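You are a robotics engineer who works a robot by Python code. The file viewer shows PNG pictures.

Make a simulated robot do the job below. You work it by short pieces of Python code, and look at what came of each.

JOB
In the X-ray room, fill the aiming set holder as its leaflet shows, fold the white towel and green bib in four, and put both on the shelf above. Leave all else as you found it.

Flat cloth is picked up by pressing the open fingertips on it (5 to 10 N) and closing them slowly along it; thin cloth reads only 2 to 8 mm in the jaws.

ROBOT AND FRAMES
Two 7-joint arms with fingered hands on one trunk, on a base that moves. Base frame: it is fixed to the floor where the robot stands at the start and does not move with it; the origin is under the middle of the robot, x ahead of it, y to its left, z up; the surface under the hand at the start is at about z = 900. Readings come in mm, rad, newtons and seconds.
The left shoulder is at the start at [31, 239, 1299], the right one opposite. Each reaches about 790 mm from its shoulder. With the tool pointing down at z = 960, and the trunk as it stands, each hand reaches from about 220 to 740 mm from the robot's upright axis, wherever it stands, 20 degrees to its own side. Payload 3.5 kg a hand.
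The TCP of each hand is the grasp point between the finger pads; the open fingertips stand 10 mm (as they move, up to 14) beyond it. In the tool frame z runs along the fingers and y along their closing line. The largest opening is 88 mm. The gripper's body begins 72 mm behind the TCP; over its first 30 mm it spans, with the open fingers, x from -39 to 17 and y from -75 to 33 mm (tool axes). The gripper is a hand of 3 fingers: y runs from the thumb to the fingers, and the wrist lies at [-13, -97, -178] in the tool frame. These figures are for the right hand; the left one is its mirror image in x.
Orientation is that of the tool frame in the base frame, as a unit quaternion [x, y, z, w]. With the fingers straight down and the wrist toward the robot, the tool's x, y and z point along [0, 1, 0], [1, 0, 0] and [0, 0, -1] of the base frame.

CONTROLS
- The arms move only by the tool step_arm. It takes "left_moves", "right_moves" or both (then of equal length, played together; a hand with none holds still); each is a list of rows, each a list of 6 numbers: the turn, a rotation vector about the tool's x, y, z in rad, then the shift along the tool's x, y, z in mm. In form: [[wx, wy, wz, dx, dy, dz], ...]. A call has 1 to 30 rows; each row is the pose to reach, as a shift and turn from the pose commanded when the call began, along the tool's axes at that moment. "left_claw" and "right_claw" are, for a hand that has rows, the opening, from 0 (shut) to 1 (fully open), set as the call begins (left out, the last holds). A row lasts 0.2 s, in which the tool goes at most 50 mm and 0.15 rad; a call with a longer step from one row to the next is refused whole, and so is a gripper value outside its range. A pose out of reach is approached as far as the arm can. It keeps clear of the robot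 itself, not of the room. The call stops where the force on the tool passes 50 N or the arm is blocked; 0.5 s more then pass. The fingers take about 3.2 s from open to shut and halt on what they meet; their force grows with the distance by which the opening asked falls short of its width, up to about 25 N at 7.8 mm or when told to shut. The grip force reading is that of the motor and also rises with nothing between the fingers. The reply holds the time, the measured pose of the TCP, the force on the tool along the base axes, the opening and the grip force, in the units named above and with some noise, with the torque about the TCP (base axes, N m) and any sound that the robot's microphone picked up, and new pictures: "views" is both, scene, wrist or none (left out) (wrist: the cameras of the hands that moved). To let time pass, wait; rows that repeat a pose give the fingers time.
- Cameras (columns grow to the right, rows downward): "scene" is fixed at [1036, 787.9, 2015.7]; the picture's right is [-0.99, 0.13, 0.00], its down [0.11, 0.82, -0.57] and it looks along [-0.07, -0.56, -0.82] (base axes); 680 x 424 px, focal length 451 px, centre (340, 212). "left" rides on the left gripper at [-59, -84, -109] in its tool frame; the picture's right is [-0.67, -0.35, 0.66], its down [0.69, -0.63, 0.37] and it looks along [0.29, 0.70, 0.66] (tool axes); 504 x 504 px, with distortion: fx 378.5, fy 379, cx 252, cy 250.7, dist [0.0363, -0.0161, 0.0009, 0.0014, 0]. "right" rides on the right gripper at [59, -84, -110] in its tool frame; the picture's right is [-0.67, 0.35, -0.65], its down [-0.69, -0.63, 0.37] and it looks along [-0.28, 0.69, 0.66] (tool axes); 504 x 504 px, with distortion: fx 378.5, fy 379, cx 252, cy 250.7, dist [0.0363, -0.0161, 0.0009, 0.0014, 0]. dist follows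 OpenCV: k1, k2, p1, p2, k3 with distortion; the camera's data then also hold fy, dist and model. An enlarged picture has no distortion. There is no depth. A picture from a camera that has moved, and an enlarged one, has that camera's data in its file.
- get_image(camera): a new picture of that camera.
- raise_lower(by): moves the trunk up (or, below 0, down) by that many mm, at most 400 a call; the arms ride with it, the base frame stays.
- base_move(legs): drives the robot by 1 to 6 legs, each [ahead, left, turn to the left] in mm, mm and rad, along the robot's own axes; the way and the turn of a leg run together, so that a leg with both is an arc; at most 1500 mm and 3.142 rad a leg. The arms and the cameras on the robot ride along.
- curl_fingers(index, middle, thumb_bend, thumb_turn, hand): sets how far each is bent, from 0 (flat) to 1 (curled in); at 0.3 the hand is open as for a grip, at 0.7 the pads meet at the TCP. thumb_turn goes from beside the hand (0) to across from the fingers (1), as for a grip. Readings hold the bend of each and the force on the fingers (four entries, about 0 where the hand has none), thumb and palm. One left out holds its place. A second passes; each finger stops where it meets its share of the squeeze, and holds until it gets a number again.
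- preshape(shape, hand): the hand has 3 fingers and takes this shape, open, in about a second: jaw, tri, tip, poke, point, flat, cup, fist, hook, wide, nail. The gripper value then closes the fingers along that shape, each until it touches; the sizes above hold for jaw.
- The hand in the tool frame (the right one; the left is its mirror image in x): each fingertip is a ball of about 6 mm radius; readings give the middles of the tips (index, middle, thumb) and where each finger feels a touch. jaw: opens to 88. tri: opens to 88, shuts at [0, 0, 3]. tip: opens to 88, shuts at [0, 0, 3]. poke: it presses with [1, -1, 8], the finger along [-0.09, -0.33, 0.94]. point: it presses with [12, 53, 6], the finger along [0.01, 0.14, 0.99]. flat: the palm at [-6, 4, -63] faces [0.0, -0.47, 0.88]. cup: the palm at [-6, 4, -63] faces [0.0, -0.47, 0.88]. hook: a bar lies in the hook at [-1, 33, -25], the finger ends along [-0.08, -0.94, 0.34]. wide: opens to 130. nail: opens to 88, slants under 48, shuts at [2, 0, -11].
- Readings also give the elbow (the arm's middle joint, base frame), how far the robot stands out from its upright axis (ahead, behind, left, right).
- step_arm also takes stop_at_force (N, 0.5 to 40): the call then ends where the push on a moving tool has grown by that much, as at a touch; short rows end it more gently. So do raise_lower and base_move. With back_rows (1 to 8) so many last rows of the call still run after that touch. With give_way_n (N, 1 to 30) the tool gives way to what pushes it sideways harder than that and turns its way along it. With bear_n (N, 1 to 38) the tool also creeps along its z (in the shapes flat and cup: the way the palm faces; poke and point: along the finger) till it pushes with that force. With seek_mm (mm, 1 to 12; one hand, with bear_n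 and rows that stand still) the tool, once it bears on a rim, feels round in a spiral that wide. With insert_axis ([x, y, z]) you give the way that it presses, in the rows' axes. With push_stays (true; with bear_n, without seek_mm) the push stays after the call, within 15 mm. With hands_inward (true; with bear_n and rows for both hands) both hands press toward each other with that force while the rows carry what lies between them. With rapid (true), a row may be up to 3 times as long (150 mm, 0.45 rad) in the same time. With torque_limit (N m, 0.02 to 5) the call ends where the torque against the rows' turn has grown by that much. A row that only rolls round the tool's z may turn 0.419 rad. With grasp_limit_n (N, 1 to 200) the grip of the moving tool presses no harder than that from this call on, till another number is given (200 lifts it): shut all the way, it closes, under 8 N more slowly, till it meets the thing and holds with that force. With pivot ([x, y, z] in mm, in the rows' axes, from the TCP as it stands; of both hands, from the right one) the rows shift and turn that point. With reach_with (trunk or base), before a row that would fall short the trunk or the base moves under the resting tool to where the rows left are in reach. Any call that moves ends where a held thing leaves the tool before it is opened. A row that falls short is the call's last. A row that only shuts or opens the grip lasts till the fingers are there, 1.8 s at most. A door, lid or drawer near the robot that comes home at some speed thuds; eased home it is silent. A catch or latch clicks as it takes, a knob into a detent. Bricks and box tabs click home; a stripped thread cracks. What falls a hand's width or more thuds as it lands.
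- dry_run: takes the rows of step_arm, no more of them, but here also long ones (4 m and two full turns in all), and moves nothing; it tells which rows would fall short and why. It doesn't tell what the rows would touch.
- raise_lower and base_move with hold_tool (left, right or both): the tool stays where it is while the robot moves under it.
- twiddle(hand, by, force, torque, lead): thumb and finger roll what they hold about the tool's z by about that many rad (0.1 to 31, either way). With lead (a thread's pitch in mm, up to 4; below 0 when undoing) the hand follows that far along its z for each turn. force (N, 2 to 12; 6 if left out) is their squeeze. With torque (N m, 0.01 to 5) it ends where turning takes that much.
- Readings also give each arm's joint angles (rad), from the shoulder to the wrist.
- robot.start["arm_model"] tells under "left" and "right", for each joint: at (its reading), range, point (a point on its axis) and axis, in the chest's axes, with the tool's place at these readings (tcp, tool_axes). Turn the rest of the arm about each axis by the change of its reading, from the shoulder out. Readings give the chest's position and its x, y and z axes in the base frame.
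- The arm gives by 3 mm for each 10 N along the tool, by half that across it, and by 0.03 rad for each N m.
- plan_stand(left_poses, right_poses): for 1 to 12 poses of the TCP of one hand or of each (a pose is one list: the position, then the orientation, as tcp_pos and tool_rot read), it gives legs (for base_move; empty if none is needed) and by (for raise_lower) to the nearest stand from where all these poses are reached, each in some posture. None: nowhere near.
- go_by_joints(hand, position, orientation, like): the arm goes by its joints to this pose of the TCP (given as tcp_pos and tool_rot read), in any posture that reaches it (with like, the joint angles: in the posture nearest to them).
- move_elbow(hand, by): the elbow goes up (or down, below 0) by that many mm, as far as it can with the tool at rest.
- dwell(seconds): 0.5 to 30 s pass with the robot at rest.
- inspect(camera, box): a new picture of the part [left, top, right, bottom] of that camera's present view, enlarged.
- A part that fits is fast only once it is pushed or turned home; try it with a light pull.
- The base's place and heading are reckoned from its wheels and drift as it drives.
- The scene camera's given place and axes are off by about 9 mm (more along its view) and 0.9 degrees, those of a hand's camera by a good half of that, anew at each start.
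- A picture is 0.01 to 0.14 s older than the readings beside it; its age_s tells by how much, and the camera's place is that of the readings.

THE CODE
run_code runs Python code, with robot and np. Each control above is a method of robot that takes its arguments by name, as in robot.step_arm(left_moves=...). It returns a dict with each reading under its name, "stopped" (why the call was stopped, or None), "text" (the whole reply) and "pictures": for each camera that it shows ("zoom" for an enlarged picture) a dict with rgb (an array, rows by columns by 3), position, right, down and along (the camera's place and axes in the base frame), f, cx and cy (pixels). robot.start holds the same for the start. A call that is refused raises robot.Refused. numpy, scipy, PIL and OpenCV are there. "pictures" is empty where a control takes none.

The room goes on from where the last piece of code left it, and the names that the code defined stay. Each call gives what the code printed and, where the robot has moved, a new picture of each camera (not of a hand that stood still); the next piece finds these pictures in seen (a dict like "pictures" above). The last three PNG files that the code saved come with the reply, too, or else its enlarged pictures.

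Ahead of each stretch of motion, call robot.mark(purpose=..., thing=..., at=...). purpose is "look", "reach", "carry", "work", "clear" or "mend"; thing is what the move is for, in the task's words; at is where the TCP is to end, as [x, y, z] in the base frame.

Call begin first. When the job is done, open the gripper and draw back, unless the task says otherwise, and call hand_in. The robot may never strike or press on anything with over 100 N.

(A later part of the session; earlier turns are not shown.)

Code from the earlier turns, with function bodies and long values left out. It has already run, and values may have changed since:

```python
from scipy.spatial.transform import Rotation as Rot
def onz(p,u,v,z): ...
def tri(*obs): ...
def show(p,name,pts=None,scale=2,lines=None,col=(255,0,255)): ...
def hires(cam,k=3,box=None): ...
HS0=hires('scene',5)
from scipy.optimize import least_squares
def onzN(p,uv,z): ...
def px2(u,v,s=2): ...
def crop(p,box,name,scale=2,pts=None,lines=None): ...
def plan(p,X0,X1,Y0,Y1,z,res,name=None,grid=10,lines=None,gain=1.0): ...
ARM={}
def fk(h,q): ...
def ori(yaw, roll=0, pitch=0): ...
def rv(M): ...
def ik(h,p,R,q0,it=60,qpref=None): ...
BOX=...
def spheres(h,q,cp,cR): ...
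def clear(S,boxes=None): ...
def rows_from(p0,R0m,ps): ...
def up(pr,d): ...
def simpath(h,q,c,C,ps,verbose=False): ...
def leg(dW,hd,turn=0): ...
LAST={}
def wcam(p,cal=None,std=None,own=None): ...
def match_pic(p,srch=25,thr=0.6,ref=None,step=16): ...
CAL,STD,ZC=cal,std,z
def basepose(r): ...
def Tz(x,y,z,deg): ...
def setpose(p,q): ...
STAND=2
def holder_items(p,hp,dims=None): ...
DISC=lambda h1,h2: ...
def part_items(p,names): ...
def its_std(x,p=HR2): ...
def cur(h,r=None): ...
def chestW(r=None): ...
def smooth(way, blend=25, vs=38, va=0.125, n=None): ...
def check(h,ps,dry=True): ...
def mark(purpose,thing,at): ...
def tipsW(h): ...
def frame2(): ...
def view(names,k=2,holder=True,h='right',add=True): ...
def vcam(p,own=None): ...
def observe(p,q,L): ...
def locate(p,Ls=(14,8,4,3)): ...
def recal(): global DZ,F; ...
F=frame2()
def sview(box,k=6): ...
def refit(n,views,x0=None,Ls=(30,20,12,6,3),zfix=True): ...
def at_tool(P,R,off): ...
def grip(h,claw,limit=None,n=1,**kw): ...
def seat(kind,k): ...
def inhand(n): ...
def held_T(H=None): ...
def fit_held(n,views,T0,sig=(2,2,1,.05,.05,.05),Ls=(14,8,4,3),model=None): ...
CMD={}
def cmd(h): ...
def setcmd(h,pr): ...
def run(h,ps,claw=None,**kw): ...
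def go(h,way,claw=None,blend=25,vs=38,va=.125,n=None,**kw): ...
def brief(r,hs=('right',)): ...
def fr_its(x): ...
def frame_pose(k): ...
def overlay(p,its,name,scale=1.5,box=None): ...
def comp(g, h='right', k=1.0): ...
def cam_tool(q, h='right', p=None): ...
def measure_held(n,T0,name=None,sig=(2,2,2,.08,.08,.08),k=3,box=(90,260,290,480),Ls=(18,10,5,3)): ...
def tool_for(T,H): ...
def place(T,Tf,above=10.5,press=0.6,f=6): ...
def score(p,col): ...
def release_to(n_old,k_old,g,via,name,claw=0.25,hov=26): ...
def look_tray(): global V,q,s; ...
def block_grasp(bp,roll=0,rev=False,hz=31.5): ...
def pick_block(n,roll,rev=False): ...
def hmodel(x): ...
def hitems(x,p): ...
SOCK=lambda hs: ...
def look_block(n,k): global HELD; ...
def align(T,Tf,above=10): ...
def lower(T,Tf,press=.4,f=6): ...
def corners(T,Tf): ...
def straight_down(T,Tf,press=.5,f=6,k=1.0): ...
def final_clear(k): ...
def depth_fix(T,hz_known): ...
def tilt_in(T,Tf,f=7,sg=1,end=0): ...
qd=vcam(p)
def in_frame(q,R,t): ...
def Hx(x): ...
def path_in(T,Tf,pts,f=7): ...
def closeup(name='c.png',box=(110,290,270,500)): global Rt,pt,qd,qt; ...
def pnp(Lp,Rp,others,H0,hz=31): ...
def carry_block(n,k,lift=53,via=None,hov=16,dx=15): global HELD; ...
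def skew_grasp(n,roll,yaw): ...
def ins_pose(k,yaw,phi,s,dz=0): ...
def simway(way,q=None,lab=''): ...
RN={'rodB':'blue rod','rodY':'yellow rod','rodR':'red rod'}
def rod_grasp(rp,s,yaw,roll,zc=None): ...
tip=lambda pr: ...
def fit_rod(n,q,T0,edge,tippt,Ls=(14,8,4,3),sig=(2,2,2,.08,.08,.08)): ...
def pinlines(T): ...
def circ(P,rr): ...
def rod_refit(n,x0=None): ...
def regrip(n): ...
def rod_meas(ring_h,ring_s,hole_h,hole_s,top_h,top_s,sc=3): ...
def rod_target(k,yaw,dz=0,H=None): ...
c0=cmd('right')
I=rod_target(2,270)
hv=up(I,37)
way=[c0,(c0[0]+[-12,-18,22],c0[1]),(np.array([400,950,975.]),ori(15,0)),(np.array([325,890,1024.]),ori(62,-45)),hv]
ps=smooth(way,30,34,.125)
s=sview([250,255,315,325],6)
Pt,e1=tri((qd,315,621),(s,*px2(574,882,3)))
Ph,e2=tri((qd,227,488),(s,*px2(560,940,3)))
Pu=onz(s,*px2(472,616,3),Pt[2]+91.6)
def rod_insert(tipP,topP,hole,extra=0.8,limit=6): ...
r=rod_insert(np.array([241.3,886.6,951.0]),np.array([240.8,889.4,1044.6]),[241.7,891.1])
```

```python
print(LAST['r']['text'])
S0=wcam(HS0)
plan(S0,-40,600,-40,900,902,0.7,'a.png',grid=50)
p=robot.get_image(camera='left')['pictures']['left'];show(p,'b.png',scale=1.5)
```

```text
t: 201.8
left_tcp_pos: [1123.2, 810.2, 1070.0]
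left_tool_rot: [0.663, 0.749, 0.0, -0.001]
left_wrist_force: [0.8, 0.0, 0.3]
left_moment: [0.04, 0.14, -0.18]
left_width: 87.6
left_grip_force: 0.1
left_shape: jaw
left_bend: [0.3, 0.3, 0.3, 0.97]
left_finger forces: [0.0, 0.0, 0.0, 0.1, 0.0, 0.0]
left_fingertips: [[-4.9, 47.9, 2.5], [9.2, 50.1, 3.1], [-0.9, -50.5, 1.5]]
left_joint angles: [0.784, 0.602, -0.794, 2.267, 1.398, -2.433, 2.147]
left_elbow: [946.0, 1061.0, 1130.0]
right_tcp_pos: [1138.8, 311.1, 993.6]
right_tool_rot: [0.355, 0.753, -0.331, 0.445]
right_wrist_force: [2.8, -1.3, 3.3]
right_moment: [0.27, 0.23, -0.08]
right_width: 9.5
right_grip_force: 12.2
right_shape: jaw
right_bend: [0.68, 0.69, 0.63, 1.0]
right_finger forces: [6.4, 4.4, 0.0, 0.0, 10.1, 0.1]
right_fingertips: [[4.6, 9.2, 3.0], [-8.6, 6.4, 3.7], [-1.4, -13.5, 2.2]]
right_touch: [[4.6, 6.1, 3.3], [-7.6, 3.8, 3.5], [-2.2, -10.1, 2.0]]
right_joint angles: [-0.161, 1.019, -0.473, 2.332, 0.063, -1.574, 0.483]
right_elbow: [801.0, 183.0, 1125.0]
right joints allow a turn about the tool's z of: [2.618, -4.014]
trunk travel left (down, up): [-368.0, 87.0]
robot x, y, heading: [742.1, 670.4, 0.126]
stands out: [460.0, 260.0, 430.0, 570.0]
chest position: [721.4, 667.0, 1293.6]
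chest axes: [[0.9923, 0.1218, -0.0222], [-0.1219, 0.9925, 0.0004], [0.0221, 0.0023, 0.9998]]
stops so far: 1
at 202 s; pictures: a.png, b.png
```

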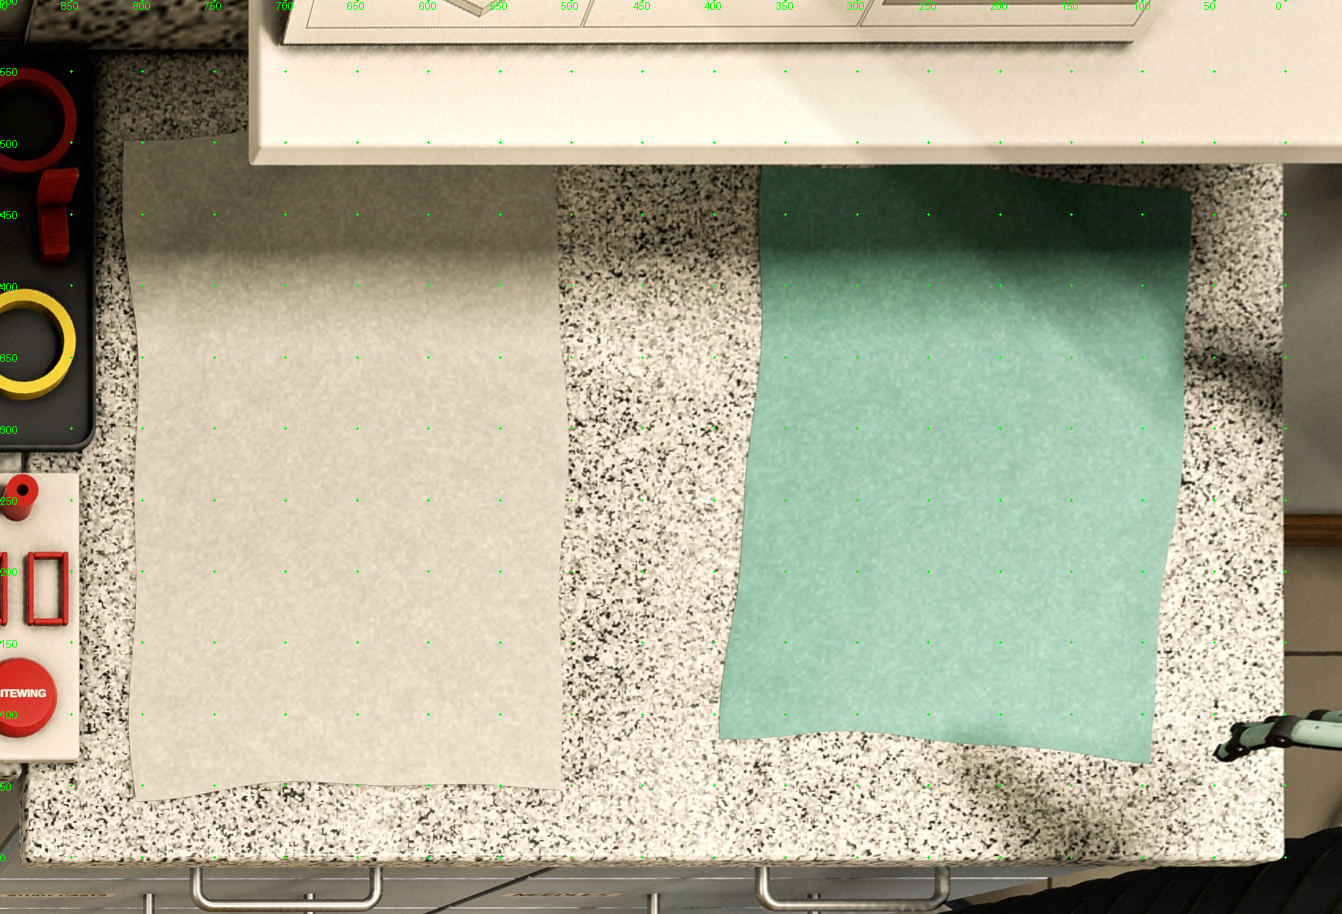

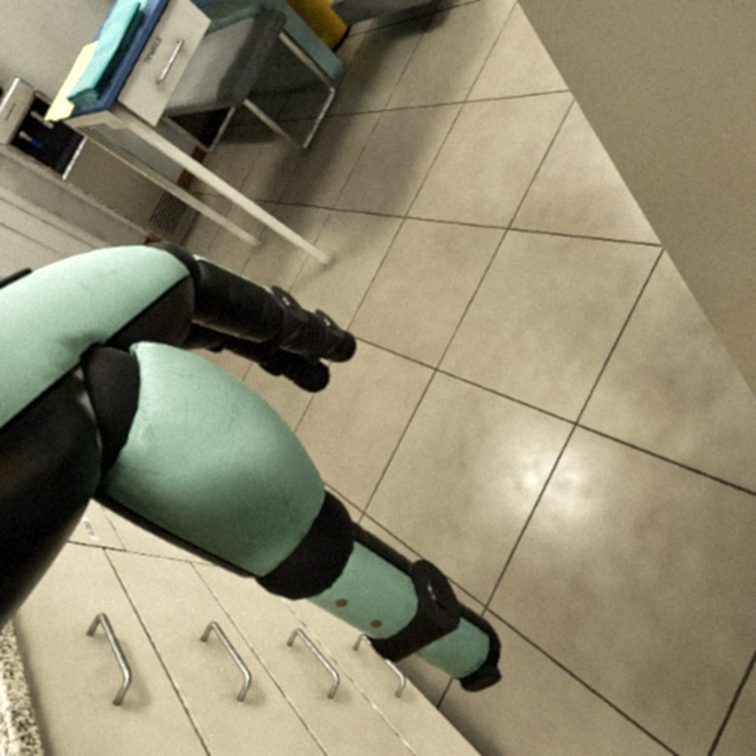

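```python
bp,hd=basepose(LAST['r']);print(bp,hd)
f_=np.array([np.cos(np.radians(hd)),np.sin(np.radians(hd)),0]);l_=np.array([-f_[1],f_[0],0])
def rel(a,l,z): return np.r_[bp,0]+a*f_+l*l_+[0,0,z]
def p7(pr): return [float(v) for v in np.r_[F.toB(pr[0]),Rot.from_matrix(F.R.as_matrix()@pr[1]).as_quat()]]
for a in (700,730,750,770,800,840):
    L_=(rel(a,130,908),ori(hd,0));R_=(rel(a,-130,908),ori(hd,0))
    d=robot.dry_run(left_moves=rows_from(*cur('left'),[L_]));print(a,d['text'].split('\n')[:3])
    o=robot.plan_stand(left_poses=[p7(L_)],right_poses=[p7(R_)]);print('   ',{k:v for k,v in o.items() if k in('legs','by')},o['text'][:300].split('\n')[0])
print({k:v for k,v in robot.start.items() if k not in('pictures','arm_model','text')}.keys())
print(robot.start['arm_model'])
```

```text
[-282.2  755. ] 64.55979779286113
700 ['left hand would fall short: row 1 (row 1: the arm is stretched; short by 23.0 mm and 0.0 rad; the last pose is in reach with the trunk moved by -150.0 mm; with reach_with the robot looks for a place from which the rows are in reach)', 'left fingertips at the last pose, as now bent (base frame): [[1468.0, 889.0, 908.0], [1468.0, 903.0, 907.0], [1370.0, 881.0, 909.0]]']
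    {'legs': [[75.0, 75.0, 0.0]], 'by': -200.0} legs: [[75.0, 75.0, 0.0]]
730 ['left hand would fall short: row 1 (row 1: the arm is stretched; short by 53.0 mm and 0.0 rad; the last pose is in reach with the trunk moved by -200.0 mm; with reach_with the robot looks for a place from which the rows are in reach)', 'left fingertips at the last pose, as now bent (base frame): [[1498.0, 893.0, 908.0], [1497.0, 907.0, 907.0], [1399.0, 885.0, 909.0]]']
    {'legs': [[150.0, 75.0, 0.0]], 'by': -100.0} legs: [[150.0, 75.0, 0.0]]
750 ['left hand would fall short: row 1 (row 1: the arm is stretched; short by 72.0 mm and 0.0 rad; the last pose is in reach with the trunk moved by -250.0 mm; with reach_with the robot looks for a place from which the rows are in reach)', 'left fingertips at the last pose, as now bent (base frame): [[1518.0, 895.0, 908.0], [1517.0, 909.0, 907.0], [1419.0, 888.0, 908.0]]']
    {'legs': [[150.0, 75.0, 0.0]], 'by': -200.0} legs: [[150.0, 75.0, 0.0]]
770 ['left hand would fall short: row 1 (row 1: the arm is stretched; short by 91.0 mm and 0.0 rad; the last pose is in reach with the trunk moved by -300.0 mm; with reach_with the robot looks for a place from which the rows are in reach)', 'left fingertips at the last pose, as now bent (base frame): [[1538.0, 898.0, 908.0], [1537.0, 912.0, 907.0], [1439.0, 890.0, 909.0]]']
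    {'legs': [[150.0, 75.0, 0.0]], 'by': -200.0} legs: [[150.0, 75.0, 0.0]]
800 ['left hand would fall short: row 1 (row 1: the arm is stretched; short by 119.0 mm and 0.0 rad; the last pose is in reach with the trunk moved by -250.0 mm; with reach_with the robot looks for a place from which the rows are in reach)', 'left fingertips at the last pose, as now bent (base frame): [[1568.0, 901.0, 908.0], [1567.0, 915.0, 907.0], [1469.0, 894.0, 909.0]]']
    {'legs': [[150.0, 75.0, 0.0]], 'by': -300.0} legs: [[150.0, 75.0, 0.0]]
840 ['left hand would fall short: row 1 (row 1: the arm is stretched; short by 158.0 mm and 0.0 rad; no clear posture reaches the last pose from here; it does with the base 100.0 mm ahead and 0.0 to the left and the trunk moved by -300.0; with reach_with the robot looks for a place from which the rows are in reach)', 'left fingertips at the last pose, as now bent (base frame): [[1607.0, 906.0, 908.0], [1607.0, 920.0, 907.0], [1508.0, 899.0, 909.0]]']
    {'legs': [[225.0, 150.0, 0.0]], 'by': -300.0} legs: [[225.0, 150.0, 0.0]]
dict_keys(['stopped', 't', 'left_tcp_pos', 'left_tool_rot', 'left_wrist_force', 'left_moment', 'left_width', 'left_grip_force', 'left_shape', 'left_bend', 'left_finger forces', 'left_fingertips', 'left_joint angles', 'left_elbow', 'right_tcp_pos', 'right_tool_rot', 'right_wrist_force', 'right_moment', 'right_width', 'right_grip_force', 'right_shape', 'right_bend', 'right_finger forces', 'right_fingertips', 'right_joint angles', 'right_elbow', 'trunk travel left (down, up)', 'robot x, y, heading', 'stands out', 'chest position', 'chest axes'])
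{'left': {'at': [0.78557, 0.60319, -0.79744, 2.27015, 1.39836, -2.43526, 2.15234], 'range': [[-1.15192, 2.96706], [-0.40143, 2.56563], [-2.56563, 2.56563], [0.03491, 2.51327], [-2.86234, 2.86234], [-2.86234, 2.86234], [-3.00197, 3.00197]], 'point': [[37.7, 172.9, 1.2], [51.8, 238.6, 6.8], [112.9, 282.4, -43.4], [274.0, 362.8, -156.7], [306.2, 278.1, -125.1], [317.6, 105.4, -36.7], [351.7, 105.4, -79.8]], 'axis': [[0.0005, -0.9553, -0.2956], [0.7058, -0.2091, 0.6769], [-0.676, -0.4847, 0.5551], [-0.357, -0.4437, -0.822], [-0.0583, 0.8889, -0.4545], [-0.8775, 0.4762, -0.0566], [-0.6207, -0.0001, 0.7841]], 'slides': [False, False, False, False, False, False, False], 'tcp': [418.6, 92.7, -212.2], 'tool_axes': [[0.0006, 1.0, 0.0007], [0.9997, -0.0006, 0.0238], [0.0238, 0.0006, -0.9997]]}, 'right': {'at': [0.26372, 0.06091, -0.0363, 2.19737, 0.79762, -2.23193, 0.92241], 'range': [[-1.15192, 2.96706], [-0.40143, 2.56563], [-2.56563, 2.56563], [0.03491, 2.51327], [-2.86234, 2.86234], [-2.86234, 2.86234], [-3.00197, 3.00197]], 'point': [[37.7, -173.1, 1.1], [42.9, -240.3, 1.8], [65.9, -244.9, -85.4], [147.4, -252.3, -281.8], [227.3, -240.5, -230.0], [349.8, -216.9, -80.9], [383.9, -216.9, -124.0]], 'axis': [[-0.0005, -0.9554, 0.2955], [-0.965, -0.077, -0.2507], [0.2549, -0.0508, -0.9656], [0.0966, -0.9923, 0.0777], [0.6299, 0.1214, 0.7672], [0.8511, -0.5237, 0.0361], [0.6209, 0.0, -0.7839]], 'slides': [False, False, False, False, False, False, False], 'tcp': [450.9, -204.2, -256.3], 'tool_axes': [[0.0009, 1.0, 0.0007], [0.9997, -0.0009, 0.0241], [0.0241, 0.0007, -0.9997]]}}
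at 202 s; pictures: scene
```

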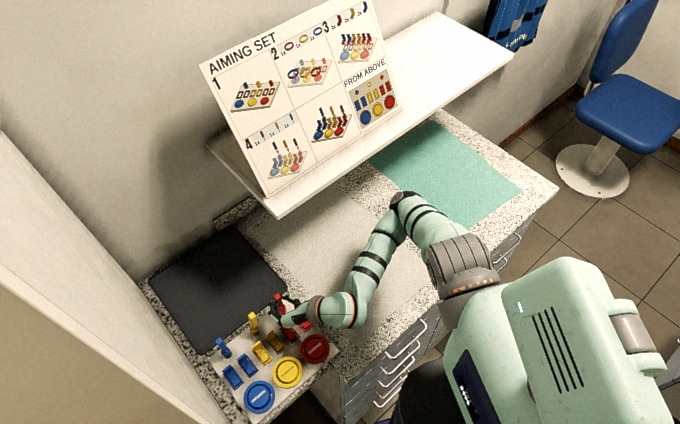

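```python
c0=cmd('right');zt=c0[1][:,2]
b=(c0[0]-zt*32+[0,0,4],c0[1]);e=(rel(370,-270,1075),ori(hd,0));print(b[0],e[0])
mid=(np.array([165,905,1055.]),ori(80,-35))
ps=smooth([c0,b,mid,e],20,36,.125);m=check('right',ps);print(len(ps),m)
if m>20:
    mark('clear',RN['rodR'],e[0])
    r=grip('right',0.36)
    r=run('right',ps,0.47)
    s=sview([195,280,345,424],6);show(s,'a.png',scale=1.2)
```

```text
[ 205.9  896.5 1009.1] [ 120.5  973.2 1075. ]
sim err 36.6 {'plates': (58, 9, 0), 'counter': (46, 15, 4)} q [ 0.22  0.5   0.03  2.43  1.4  -2.45  1.36] q4 2.35 2.46
dry: right hand would fall short: row 4, 5, 6, 7, 8, 9, 10, 11 (row 4: joint 4 at its end (1 is at the shoulder); short by 5.0 mm and 0.052 rad; another posture of the arm reaches the last pose; with reach_with the robot looks for a place from which the rows are in reach)
13 46
right t 203.2 W [234.7 895.  992.8] F [2.6 1.2 0.5] w 29.9 g 0.2 elb [ 159.  541. 1125.] ff [0.1, 0.1, 0.0, 0.0, 0.1, 0.0]
   tips [[5.3, 21.2, 2.3], [-8.6, 20.9, 4.1], [0.6, -23.0, 3.3]]
right t 205.2 W [ 188.7  901.  1027.2] F [3.  1.4 1.4] w 39.3 g 0.1 elb [  76.  559. 1045.] ff [0.0, 0.0, 0.0, 0.0, 0.0, 0.1]
  > right hand out of reach, approached as far as the arm can: row 4 (row 4: joint 4 at its end (1 is at the shoulder); short by 5.0 mm and 0.052 rad)
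   err [ 68.2 -72.2 -47.8] [-18.6 -51.2  23. ] q [-0.2, 0.61, -0.2, 2.51, 0.29, -1.76, 0.22]
at 205 s; pictures: scene, right, a.png
```

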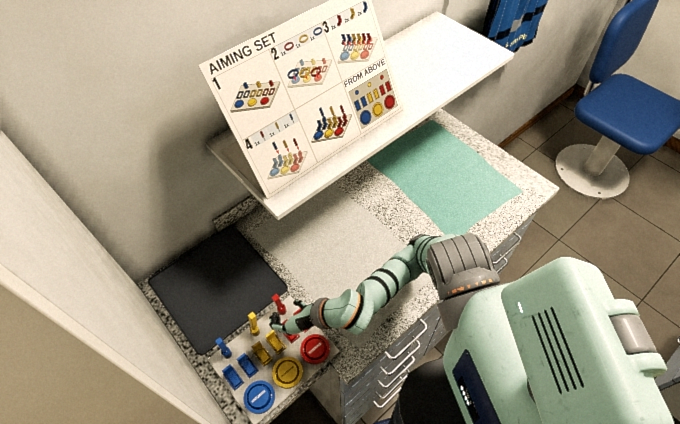

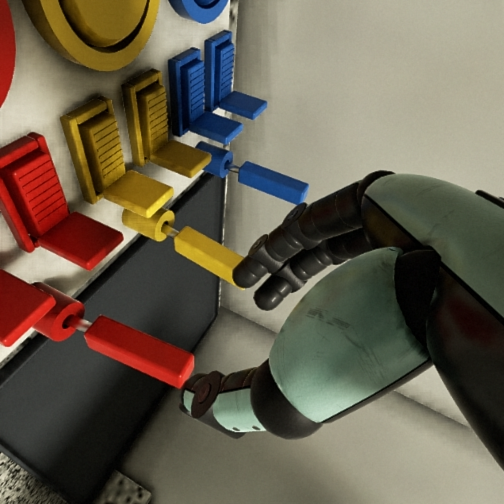

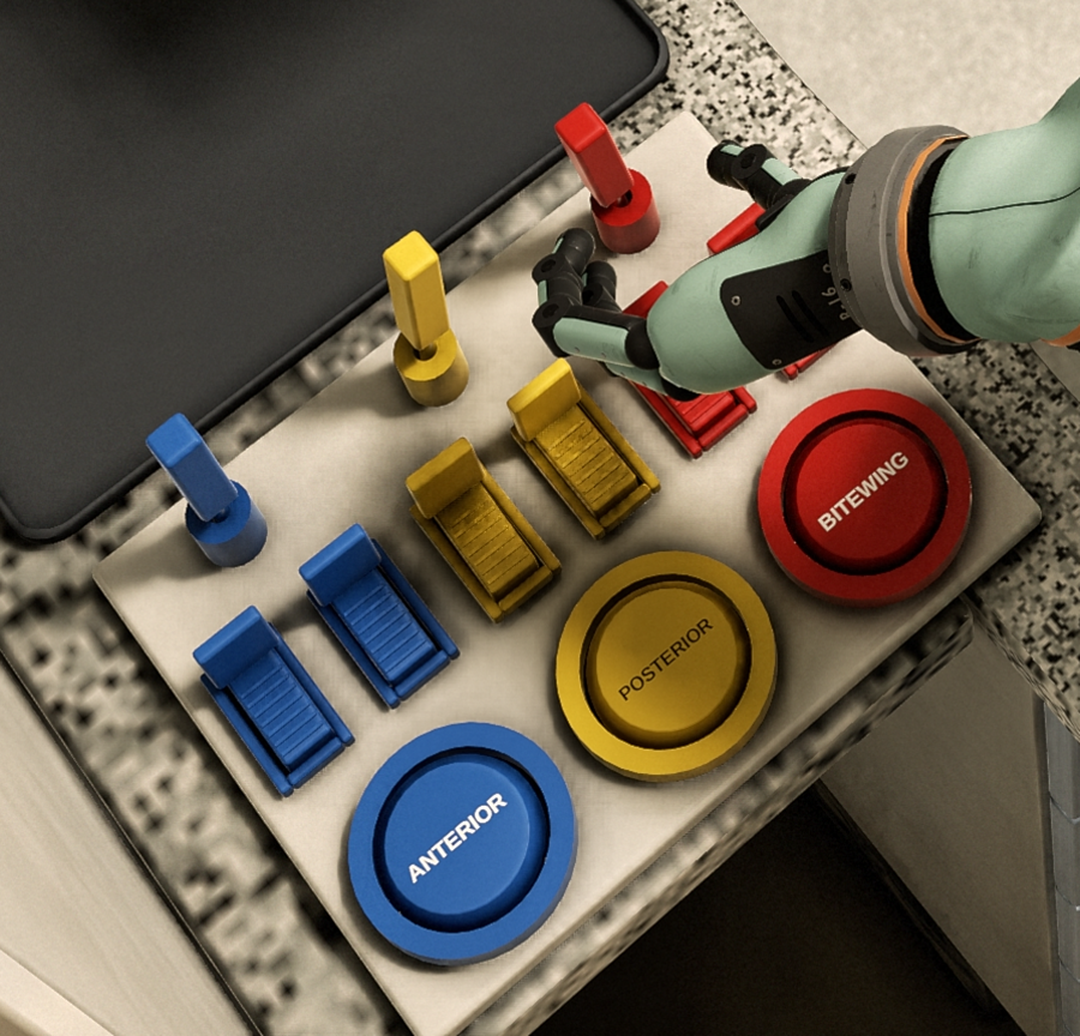

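```python
BOX['rodR']=([232,881,940],[251,900,1009])
def check(h,ps,dry=True):
    c,C=chestW();q,e,w,Q=simpath(h,np.array(LAST['r'][h+'_joint angles']),c,C,ps)
    with np.printoptions(precision=2): print('sim err',e,w,'q',q,'q4',Q[:,3].min().round(2),Q[:,3].max().round(2))
    m=min([v[0] for v in w.values()]+[60])
    if dry:
        sub=ps if len(ps)<=30 else [ps[int(i)] for i in np.linspace(0,len(ps)-1,30)]
        t=robot.dry_run(**{h+'_moves':rows_from(*cur(h),sub)})['text'].split('\n')[0];print('dry:',t)
        if 'every row is in reach' not in t: return -1
    return m
def legs_for(hd,steps):
    out=[]
    for dX,dY,t in steps:
        a=np.radians(t);k=1/np.sinc(a/2/np.pi);l=leg(np.array([dX,dY])*k,hd+t/2,a);out.append(l);hd+=t
    return out
bp,hd=basepose(LAST['r'])
steps=[(-62,-45,-17),(5,-90,-37),(69,-20,-(hd-54))]
# sweep check of both arms
c,C=chestW();SS={h:spheres(h,np.array(LAST['r'][h+'_joint angles']),c,C) for h in('left','right')}
P=bp.copy();a=0;worst=(999,)
for dX,dY,t in steps:
    for u in np.linspace(0.1,1,10):
        Pp=P+u*np.array([dX,dY]);aa=a+u*t;Rz=Rot.from_euler('z',aa,degrees=True).as_matrix()
        for h in SS:
            S=SS[h].copy();S[:,:3]=(S[:,:3]-np.r_[bp,0])@Rz.T+np.r_[Pp,0];worst=min(worst,clear(S)+(h,round(aa)))
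    P=P+[dX,dY];a+=t
print(P,worst);L=legs_for(hd,steps);print(np.round(L,2))
if worst[0]>30:
    mark('reach','white towel',[475,530,908])
    r=robot.base_move(legs=L);brief(r,('left','right'));print(basepose(r),r['stands out'])
```

```text
[-270.2  600. ] (91, 'counter', 15, 'right', -10)
[[-72.2  26.4  -0.3]
 [-40.  -82.5  -0.7]
 [ 67.  -26.3  -0.2]]
left t 209.7 W [ 128.   701.1 1069.5] F [ 1.   0.4 -0.6] w 87.6 g 0.0 elb [ -23.  970. 1130.] ff [0.0, 0.1, 0.0, 0.0, 0.0, 0.0]
right t 209.7 W [  75.9  246.5 1026.8] F [ 0.5 -2.3 -0.3] w 39.4 g 0.1 elb [-283.  196. 1045.] ff [0.0, 0.0, 0.1, 0.0, 0.0, 0.0]
(array([-267.5,  601.5]), np.float64(0.8468909743135934)) [460.0, 260.0, 430.0, 480.0]
at 210 s; pictures: scene, right, left
```

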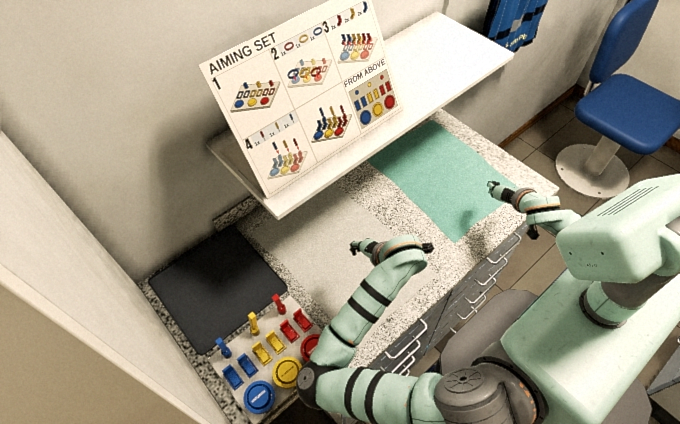

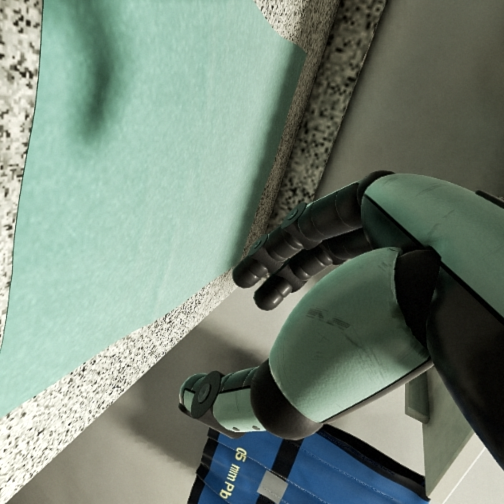

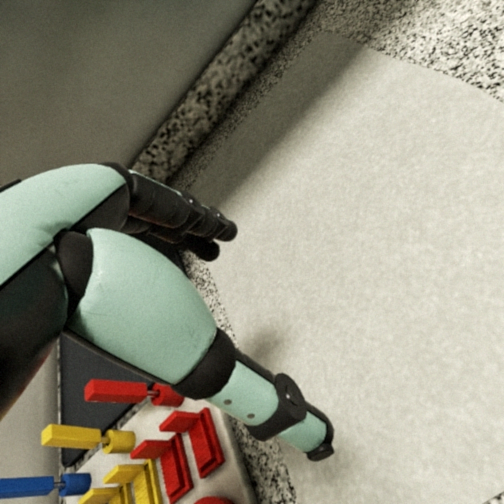

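```python
def reloc(hs=('left','right'),new=True,srch=25,ref=None,free=None):
    global STAND,F
    if new: STD[STAND+1]=np.array(STD[STAND]).copy();STAND+=1
    pics=[]
    for h in hs:
        p=hires(h,2);p['stand']=STAND;pics.append(p)
    ref=ref or HS0;s_=wcam(ref)
    for it,sr in enumerate((srch,8)):
        for p in pics: match_pic(p,srch=sr,ref=ref)
        use=[p for p in pics if len(p['m'])>5];print('matches',[len(p['m']) for p in pics])
        if not use: break
        def res(x):
            std=dict(STD);std[STAND]=x[:3];r=[]
            for k,p in enumerate(use):
                own=x[3+6*k:9+6*k];m=p['m'];m=m[::max(1,len(m)//80)]
                r+=[(onzN(s_,m[:,:2],ZC)-onzN(wcam(p,None,std,own),m[:,2:4],ZC))[:,:2].ravel()/0.5,own[:3]/0.7,own[3:]/0.002]
            return np.concatenate(r)
        so=least_squares(res,np.r_[STD[STAND],np.zeros(6*len(use))],loss='soft_l1',x_scale=np.r_[1,1,.002,[1,1,1,.002,.002,.002]*len(use)])
        print('stand',STD[STAND][:2],np.degrees(STD[STAND][2]).round(2),'->',so.x[:2],np.degrees(so.x[2]).round(2),'med',np.median(abs(so.fun)).round(2),so.x[3:].reshape(-1,6)[:,:3].round(1).tolist());STD[STAND]=so.x[:3]
    F=frame2();CMD.clear();print(basepose(LAST['r']));return pics
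pics=reloc()
ql,qr=[vcam(p) for p in pics]
plan(ql,0,580,420,900,902,0.6,'a.png',grid=50,gain=1.4)
plan(qr,0,580,0,480,902,0.6,'b.png',grid=50,gain=1.4)
```

```text
matches [6, 31]
stand [-1.4  7. ] 0.69 -> [ 1.8 -9.3] -0.73 med 0.09 [[0.2, 0.0, 0.0], [-0.3, -0.3, 0.1]]
matches [18, 42]
stand [ 1.8 -9.3] -0.73 -> [ 1.7 -9.6] -0.7 med 0.06 [[0.2, -0.0, 0.0], [-0.4, -0.3, 0.1]]
(array([-266.8,  598.7]), np.float64(-0.544979914515171))
at 210 s; pictures: a.png, b.png
```

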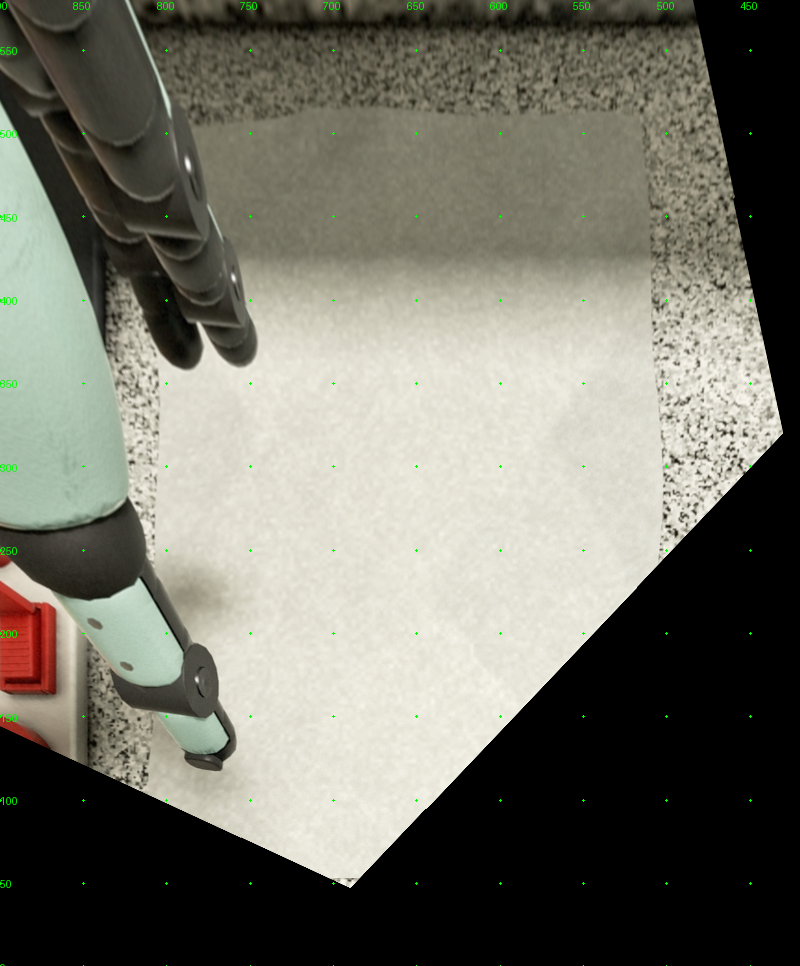

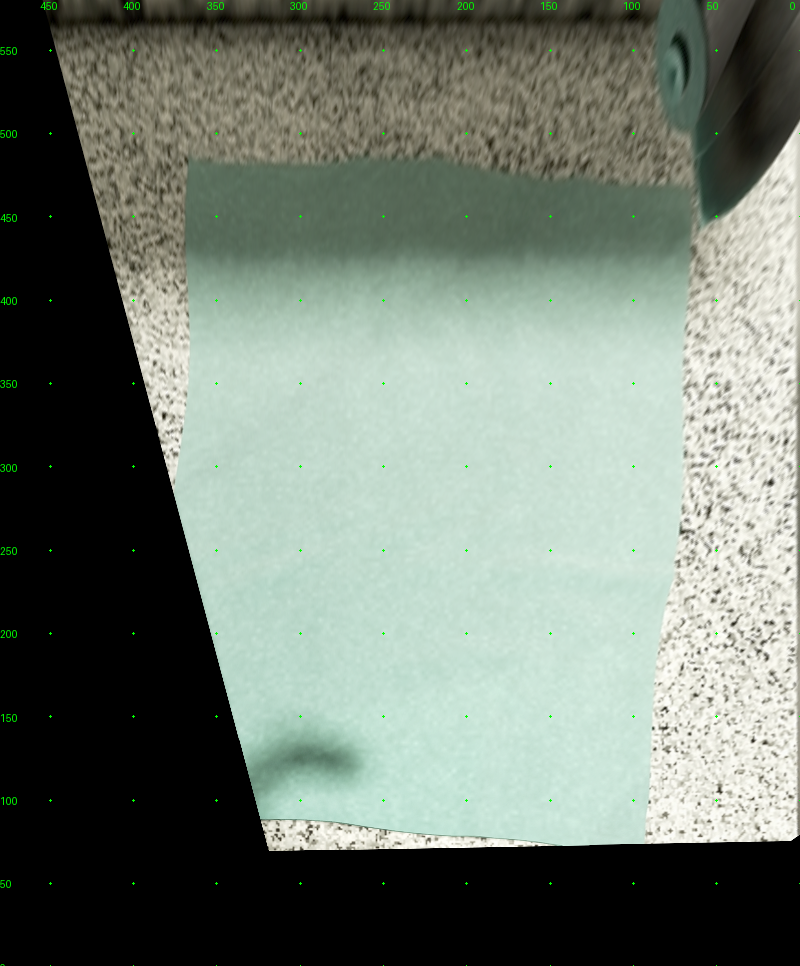

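```python
def smooth2(wL,wR,blend=25,vs=38,va=.125):
    n=max(len(smooth(wL,blend,vs,va)),len(smooth(wR,blend,vs,va)))
    return smooth(wL,blend,vs,va,n),smooth(wR,blend,vs,va,n)
def pairclear(QL,QR,c,C):
    m=999
    for a,b in zip(QL,QR):
        A=spheres('left',a,c,C);B=spheres('right',b,c,C)
        m=min(m,(np.linalg.norm(A[:,None,:3]-B[None,:,:3],axis=2)-A[:,None,3]-B[None,:,3]).min())
    return round(m)
def sim2(pL,pR,qs=None,cC=None,lab='',thr=45):
    c,C=cC or chestW();qs=qs or [np.array(LAST['r'][h+'_joint angles']) for h in('left','right')];out=[];Qs=[];m=60
    for h,ps,q in zip(('left','right'),(pL,pR),qs):
        q,e,w,Q=simpath(h,q,c,C,ps);out.append(q);Qs.append(Q);m=min([m]+[v[0] for v in w.values()])
        mg=np.minimum(Q-ARM[h]['rng'][:,0],ARM[h]['rng'][:,1]-Q).min(0)
        with np.printoptions(precision=2): print(lab,h,'err',e,{k:v for k,v in w.items() if v[0]<thr},'margins',mg,'elbow',spheres(h,q,c,C)[15,:3].round())
    pc=pairclear(*Qs,c,C);print(lab,'pair',pc);sim2.m=min(m,pc);return out
def check2(pL,pR):
    sim2(pL,pR);idx=np.linspace(0,len(pL)-1,min(30,len(pL))).astype(int)
    t=robot.dry_run(left_moves=rows_from(*cur('left'),[pL[i] for i in idx]),right_moves=rows_from(*cur('right'),[pR[i] for i in idx]))['text']
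    t=[l for l in t.split('\n') if 'fingertips at' not in l];print('dry:',t)
    return sim2.m if not any('fall short' in l for l in t) else -1
def run2(pL,pR,clawL=None,clawR=None,**kw):
    a={'left_moves':rows_from(*cmd('left'),pL),'right_moves':rows_from(*cmd('right'),pR)}
    if clawL is not None: a['left_claw']=float(clawL)
    if clawR is not None: a['right_claw']=float(clawR)
    r=robot.step_arm(**a,**kw);brief(r,('left','right'))
    for h,ps in (('left',pL),('right',pR)):
        p,R=cur(h);e=p-ps[-1][0]
        if r.get('stopped') or 'bear_n' in kw or 'give_way_n' in kw or np.linalg.norm(e)>4: CMD.pop(h,None)
        else: setcmd(h,ps[-1])
        print('  ',h,'err',e,np.degrees(rv(R@ps[-1][1].T)),'q',np.round(r[h+'_joint angles'],2).tolist())
    return r
def lowered(dz,c,C,k=.38,pit=.0009):
    f=C[:,0].copy();f[2]=0;f/=np.linalg.norm(f)
    return c+f*k*(-dz)+[0,0,dz],Rot.from_rotvec(np.cross([0,0,1.],f)*pit*(-dz)).as_matrix()@C
GL=(np.array([467,790,908.]),ori(0));GR=(np.array([477,537,908.]),ori(0))
RL=(np.array([392,786,950.]),ori(0));RR=(np.array([392,537,950.]),ori(0))
cl,cr=cmd('left'),cmd('right')
pL,pR=smooth2([cl,(np.array([285,765,965.]),ori(0)),RL],[cr,(np.array([260,470,980.]),ori(10,-12)),RR],50)
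print(len(pL),check2(pL,pR));qs=sim2(pL,pR)
c,C=chestW()
for dz in (-40,-80,-120,-150,-170):
    cC=lowered(dz,c,C);qs=sim2([RL],[RR],qs,cC,str(dz))
qs=sim2(*smooth2([RL,up(GL,25),GL],[RR,up(GR,25),GR]),qs,cC,'reach')
```

```text
left err 0.1 {'shelf': (24, 3, 12)} margins [1.85 0.87 1.78 0.27 1.52 0.49 0.93] elbow [  31.  906. 1164.]
 right err 4.8 {'shelf': (23, 3, 12)} margins [0.95 0.07 2.33 0.05 2.71 1.11 2.38] elbow [  20.  447. 1159.]
 pair 73
dry: ['every row is in reach']
14 23
 left err 0.1 {'shelf': (24, 3, 12)} margins [1.85 0.87 1.78 0.27 1.52 0.49 0.93] elbow [  31.  906. 1164.]
 right err 4.8 {'shelf': (23, 3, 12)} margins [0.95 0.07 2.33 0.05 2.71 1.11 2.38] elbow [  20.  447. 1159.]
 pair 73
-40 left err 0.4 {'shelf': (25, 3, 0)} margins [1.97 0.96 1.84 1.1  1.89 1.58 1.99] elbow [  41.  932. 1127.]
-40 right err 0.0 {'shelf': (25, 3, 0)} margins [1.94 0.19 2.29 0.87 2.84 1.5  2.4 ] elbow [  17.  460. 1095.]
-40 pair 73
-80 left err 0.1 {'shelf': (25, 3, 0)} margins [1.94 1.03 1.88 1.21 1.81 1.41 1.9 ] elbow [  53.  950. 1094.]
-80 right err 0.4 {'shelf': (25, 3, 0)} margins [1.92 0.14 2.26 1.07 2.81 1.31 2.4 ] elbow [  23.  474. 1050.]
-80 pair 73
-120 left err 0.1 {'shelf': (25, 3, 0), 'rodR': (44, 20, 0)} margins [1.9  1.09 1.93 1.08 1.72 1.25 1.82] elbow [  68.  962. 1063.]
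-120 right err 0.2 {'shelf': (25, 3, 0)} margins [1.87 0.09 2.22 1.22 2.79 1.14 2.39] elbow [  34.  488. 1013.]
-120 pair 73
-150 left err 0.0 {'shelf': (25, 3, 0), 'rodY': (43, 18, 0), 'rodR': (32, 20, 0)} margins [1.85 1.14 1.97 1.   1.64 1.14 1.75] elbow [  80.  970. 1043.]
-150 right err 0.0 {'shelf': (25, 3, 0), 'counter': (36, 15, 0)} margins [1.81 0.07 2.18 1.17 2.77 1.02 2.38] elbow [ 45. 499. 989.]
-150 pair 73
-170 left err 0.0 {'shelf': (25, 3, 0), 'rodY': (33, 18, 0), 'rodR': (24, 20, 0)} margins [1.82 1.16 1.99 0.95 1.58 1.07 1.71] elbow [  89.  974. 1030.]
-170 right err 0.1 {'shelf': (25, 3, 0), 'counter': (20, 15, 0)} margins [1.77 0.07 2.19 1.12 2.74 0.93 2.35] elbow [ 54. 502. 973.]
-170 pair 73
reach left err 0.3 {'shelf': (27, 3, 0), 'plates': (35, 18, 4), 'rodY': (27, 18, 4), 'rodR': (-11, 18, 4), 'counter': (43, 9, 4)} margins [1.7  1.   1.95 1.   1.6  1.09 1.74] elbow [ 114.  922. 1035.]
reach right err 0.2 {'shelf': (27, 3, 0), 'counter': (24, 15, 0)} margins [1.56 0.09 2.19 0.7  2.73 0.96 2.33] elbow [ 107.  455. 1030.]
reach pair 73
at 210 s; pictures: scene
```

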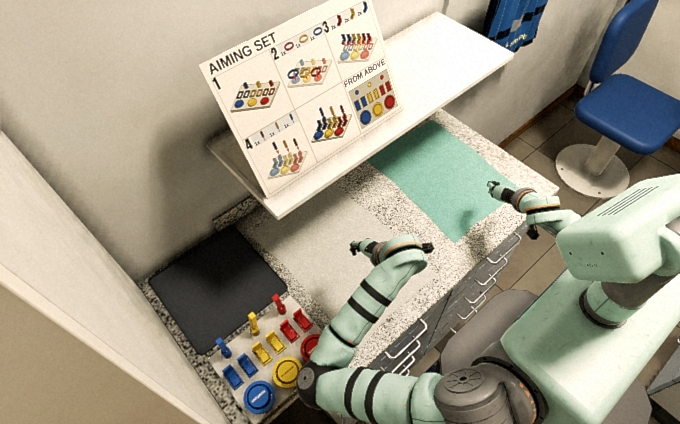

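```python
def elbow_sim(h,q,c,C,by):
    p,R,P,A=fk(h,q);z0=(c+C@P[3])[2];q=q.copy()
    for it in range(300):
        pp,RR,P,A=fk(h,q);z=(c+C@P[3])[2]
        if (z-z0-by)*np.sign(by)>=0: break
        J=np.vstack([np.cross(A,pp-P).T/300,A.T]);n=np.linalg.svd(J)[2][-1]
        dz=(C@(fk(h,q+.01*n)[2][3]-P[3]))[2]
        if abs(dz)<.05: break
        q2=q+.01*n*np.sign(dz*by)
        if (q2<ARM[h]['rng'][:,0]+.04).any() or (q2>ARM[h]['rng'][:,1]-.04).any(): break
        q,_=ik(h,p,R,q2,it=3)
    return q
qs0=sim2(pL,pR)
for bl,br in ((70,60),(100,90)):
    qs=[elbow_sim('left',qs0[0],c,C,bl),elbow_sim('right',qs0[1],c,C,br)];print('---',bl,br);sim2([RL],[RR],qs,(c,C),'elb')
    for dz in (-40,-80,-120,-150,-170):
        cC=lowered(dz,c,C);qs=[ik(h,cC[1].T@(g_[0]-cC[0]),cC[1].T@g_[1],q)[0] for h,g_,q in zip(('left','right'),(RL,RR),qs)]
    sim2([RL],[RR],qs,cC,'low')
    qs=sim2(*smooth2([RL,up(GL,25),GL],[RR,up(GR,25),GR]),qs,cC,'reach')
    def arc(G,pts): return [G]+[(G[0]+[dx,0,dz],ori(0,0,pt)) for dx,dz,pt in pts]
    A1=[(-12,22,2),(-60,62,14),(-125,122,25)]
    qs=sim2(*smooth2(arc(GL,A1),arc(GR,A1)),qs,cC,'lift')
```

```text
left err 0.1 {'shelf': (24, 3, 12)} margins [1.85 0.87 1.78 0.27 1.52 0.49 0.93] elbow [  31.  906. 1164.]
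 right err 4.8 {'shelf': (23, 3, 12)} margins [0.95 0.07 2.33 0.05 2.71 1.11 2.38] elbow [  20.  447. 1159.]
 pair 73
--- 70 60
elb left err 0.2 {'shelf': (23, 22, 0)} margins [1.71 1.   1.06 0.88 1.59 2.06 1.9 ] elbow [  56.  916. 1235.]
elb right err 0.3 {'shelf': (25, 3, 0)} margins [1.64 0.04 1.12 0.57 1.9  2.03 2.78] elbow [  18.  498. 1198.]
elb pair 73
low left err 0.0 {'shelf': (25, 3, 0)} margins [1.33 1.45 1.15 0.93 1.4  1.62 1.59] elbow [  92.  999. 1166.]
low right err 0.0 {'shelf': (25, 3, 0), 'counter': (20, 15, 0)} margins [1.77 0.06 2.18 1.12 2.74 0.93 2.35] elbow [ 54. 503. 973.]
low pair 73
reach left err 0.2 {'shelf': (27, 3, 0), 'counter': (43, 9, 4)} margins [1.33 1.21 1.15 0.98 1.35 1.64 1.62] elbow [ 123.  943. 1128.]
reach right err 0.2 {'shelf': (27, 3, 0), 'counter': (24, 15, 0)} margins [1.55 0.09 2.18 0.7  2.73 0.97 2.34] elbow [ 107.  456. 1030.]
reach pair 73
lift left err 0.3 {'shelf': (35, 3, 3), 'cupboard': (33, 15, 6)} margins [1.33 1.24 1.14 0.4  1.4  1.51 1.1 ] elbow [  42. 1052. 1189.]
lift right err 0.3 {'shelf': (32, 3, 3), 'counter': (-29, 15, 6)} margins [1.59 0.05 2.23 0.64 2.75 1.06 2.35] elbow [ 14. 497. 924.]
lift pair 77
--- 100 90
elb left err 0.4 {'shelf': (16, 22, 0)} margins [1.57 0.99 0.74 0.88 1.43 2.22 1.84] elbow [  65.  904. 1264.]
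elb right err 0.3 {'shelf': (25, 3, 0)} margins [1.64 0.04 1.12 0.57 1.9  2.03 2.78] elbow [  18.  498. 1198.]
elb pair 73
low left err 0.0 {'shelf': (22, 22, 0)} margins [1.07 1.44 0.75 0.93 1.34 1.87 1.57] elbow [  92.  980. 1220.]
low right err 0.0 {'shelf': (25, 3, 0), 'counter': (20, 15, 0)} margins [1.77 0.06 2.18 1.12 2.74 0.93 2.35] elbow [ 54. 503. 973.]
low pair 73
reach left err 0.2 {'shelf': (21, 22, 0), 'counter': (43, 9, 4)} margins [1.08 1.21 0.75 0.98 1.2  1.88 1.6 ] elbow [ 126.  930. 1168.]
reach right err 0.2 {'shelf': (27, 3, 0), 'counter': (24, 15, 0)} margins [1.55 0.09 2.18 0.7  2.73 0.97 2.34] elbow [ 107.  456. 1030.]
reach pair 73
lift left err 0.3 {'shelf': (32, 22, 2)} margins [0.97 1.24 0.71 0.4  1.25 1.66 0.95] elbow [  38. 1034. 1247.]
lift right err 0.3 {'shelf': (32, 3, 3), 'counter': (-29, 15, 6)} margins [1.59 0.05 2.23 0.64 2.75 1.06 2.35] elbow [ 14. 497. 924.]
lift pair 77
at 210 s; pictures: none, as the robot has not moved
```

```python
def arc(G,pts,dy=0): return [(G[0]+[dx,dy*min(1,-dx/390),dz],ori(0,0,pt)) for dx,dz,pt in pts]
def trunk_sim(qs,gs,dz0,dz1):
    for dz in np.linspace(dz0,dz1,9)[1:]:
        cC=lowered(dz,c,C);qs=[ik(h,cC[1].T@(g_[0]-cC[0]),cC[1].T@g_[1],q)[0] for h,g_,q in zip(('left','right'),gs,qs)]
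    sim2([gs[0]],[gs[1]],qs,cC,'trunk%d'%dz1);return qs,cC
qn=[np.array(LAST['r'][h+'_joint angles']) for h in('left','right')]
for bl,br in ((110,130),(150,190)):
    qs=[elbow_sim('left',qn[0],c,C,bl),elbow_sim('right',qn[1],c,C,br)];print('---',bl,br);sim2([cl],[cr],qs,(c,C),'elb')
    qs=sim2(pL,pR,qs,(c,C),'ready')
    qs,cC=trunk_sim(qs,(RL,RR),0,-170)
    qs=sim2(*smooth2([RL,up(GL,25),GL],[RR,up(GR,25),GR]),qs,cC,'reach')
    A1=[(0,0,0),(-12,22,2),(-60,62,14),(-125,122,25)];A2=[A1[-1],(-200,180,33),(-330,75,42),(-392,16,45)]
    qs=sim2(*smooth2(arc(GL,A1),arc(GR,A1)),qs,cC,'lift')
    qs,cC=trunk_sim(qs,(arc(GL,A1)[-1],arc(GR,A1)[-1]),-170,0)
    qs=sim2(*smooth2(arc(GL,A2),arc(GR,A2)),qs,cC,'lay')
```

```text
--- 110 130
elb left err 0.0 {} margins [1.83 1.24 1.38 0.24 1.49 0.84 0.75] elbow [  25.  989. 1239.]
elb right err 10.9 {} margins [0.92 0.52 2.56 0.05 2.72 1.32 2.65] elbow [-300.  323.  997.]
elb pair 233
ready left err 0.1 {'shelf': (24, 3, 12)} margins [1.84 0.96 1.39 0.26 1.52 0.87 0.79] elbow [  44.  918. 1199.]
ready right err 4.8 {'shelf': (23, 3, 12)} margins [0.95 0.07 2.33 0.05 2.71 1.11 2.38] elbow [  20.  447. 1159.]
ready pair 73
trunk-170 left err 0.0 {'shelf': (25, 3, 0)} margins [1.6  1.36 1.57 0.94 1.47 1.36 1.63] elbow [  92. 1000. 1102.]
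trunk-170 right err 0.1 {'shelf': (25, 3, 0), 'counter': (20, 15, 0)} margins [1.77 0.06 2.18 1.12 2.74 0.93 2.35] elbow [ 54. 503. 973.]
trunk-170 pair 73
reach left err 0.3 {'shelf': (27, 3, 0), 'rodR': (22, 18, 4), 'rodY': (37, 18, 4), 'counter': (43, 9, 4)} margins [1.55 1.14 1.56 0.99 1.47 1.38 1.66] elbow [ 119.  942. 1081.]
reach right err 0.2 {'shelf': (27, 3, 0), 'counter': (24, 15, 0)} margins [1.55 0.09 2.18 0.7  2.73 0.97 2.34] elbow [ 107.  456. 1030.]
reach pair 73
lift left err 0.3 {'shelf': (35, 3, 3), 'rodY': (39, 18, 0), 'rodR': (28, 18, 0), 'cupboard': (30, 15, 6)} margins [1.57 1.17 1.56 0.41 1.56 1.33 1.27] elbow [  46. 1055. 1118.]
lift right err 0.3 {'shelf': (32, 3, 3), 'counter': (-29, 15, 6)} margins [1.59 0.05 2.23 0.64 2.75 1.06 2.35] elbow [ 15. 496. 924.]
lift pair 77
trunk0 left err 0.0 {} margins [2.01 1.29 1.43 0.84 2.4  1.75 1.29] elbow [  -6. 1016. 1205.]
trunk0 right err 0.0 {} margins [1.76 0.25 2.42 1.08 2.78 1.71 2.29] elbow [ -65.  427. 1058.]
trunk0 pair 77
lay left err 0.0 {'cupboard': (39, 15, 2), 'counter': (17, 9, 10)} margins [1.39 1.31 1.19 0.26 2.24 1.24 0.64] elbow [-176. 1059. 1098.]
lay right err 0.2 {'counter': (17, 9, 10)} margins [0.73 0.2  1.9  0.49 1.48 1.61 1.52] elbow [-357.  383. 1011.]
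lay pair 77
--- 150 190
elb left err 0.0 {} margins [1.68 1.28 1.22 0.24 1.51 0.98 0.71] elbow [  33.  987. 1280.]
elb right err 10.9 {} margins [0.92 0.52 2.56 0.05 2.72 1.32 2.65] elbow [-300.  323.  997.]
elb pair 233
ready left err 0.1 {'shelf': (24, 3, 12)} margins [1.69 0.99 1.23 0.26 1.54 1.01 0.74] elbow [  50.  919. 1216.]
ready right err 4.8 {'shelf': (23, 3, 12)} margins [0.95 0.07 2.33 0.05 2.71 1.11 2.38] elbow [  20.  447. 1159.]
ready pair 73
trunk-170 left err 0.0 {'shelf': (25, 3, 0)} margins [1.47 1.41 1.37 0.94 1.43 1.49 1.61] elbow [  92. 1002. 1133.]
trunk-170 right err 0.1 {'shelf': (25, 3, 0), 'counter': (20, 15, 0)} margins [1.77 0.06 2.18 1.12 2.74 0.93 2.35] elbow [ 54. 503. 973.]
trunk-170 pair 73
reach left err 0.2 {'shelf': (27, 3, 0), 'counter': (43, 9, 4), 'rodR': (38, 20, 4)} margins [1.46 1.18 1.37 0.98 1.43 1.5  1.64] elbow [ 121.  945. 1103.]
reach right err 0.2 {'shelf': (27, 3, 0), 'counter': (24, 15, 0)} margins [1.55 0.09 2.18 0.7  2.73 0.97 2.34] elbow [ 107.  456. 1030.]
reach pair 73
lift left err 0.3 {'shelf': (35, 3, 3), 'rodR': (44, 20, 0), 'cupboard': (29, 15, 6)} margins [1.49 1.21 1.37 0.4  1.48 1.42 1.19] elbow [  44. 1056. 1153.]
lift right err 0.3 {'shelf': (32, 3, 3), 'counter': (-29, 15, 6)} margins [1.59 0.05 2.23 0.64 2.75 1.06 2.35] elbow [ 15. 496. 924.]
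lift pair 77
trunk0 left err 0.0 {} margins [1.88 1.33 1.24 0.84 2.4  1.77 1.15] elbow [   5. 1015. 1235.]
trunk0 right err 0.0 {} margins [1.76 0.25 2.42 1.08 2.78 1.71 2.29] elbow [ -65.  427. 1058.]
trunk0 pair 77
lay left err 0.0 {'cupboard': (31, 15, 3), 'counter': (17, 9, 10)} margins [1.54 1.34 1.02 0.26 2.36 1.08 0.51] elbow [-142. 1058. 1111.]
lay right err 0.2 {'counter': (17, 9, 10)} margins [0.73 0.2  1.9  0.49 1.48 1.61 1.52] elbow [-357.  383. 1011.]
lay pair 77
at 210 s; pictures: none, as the robot has not moved
```

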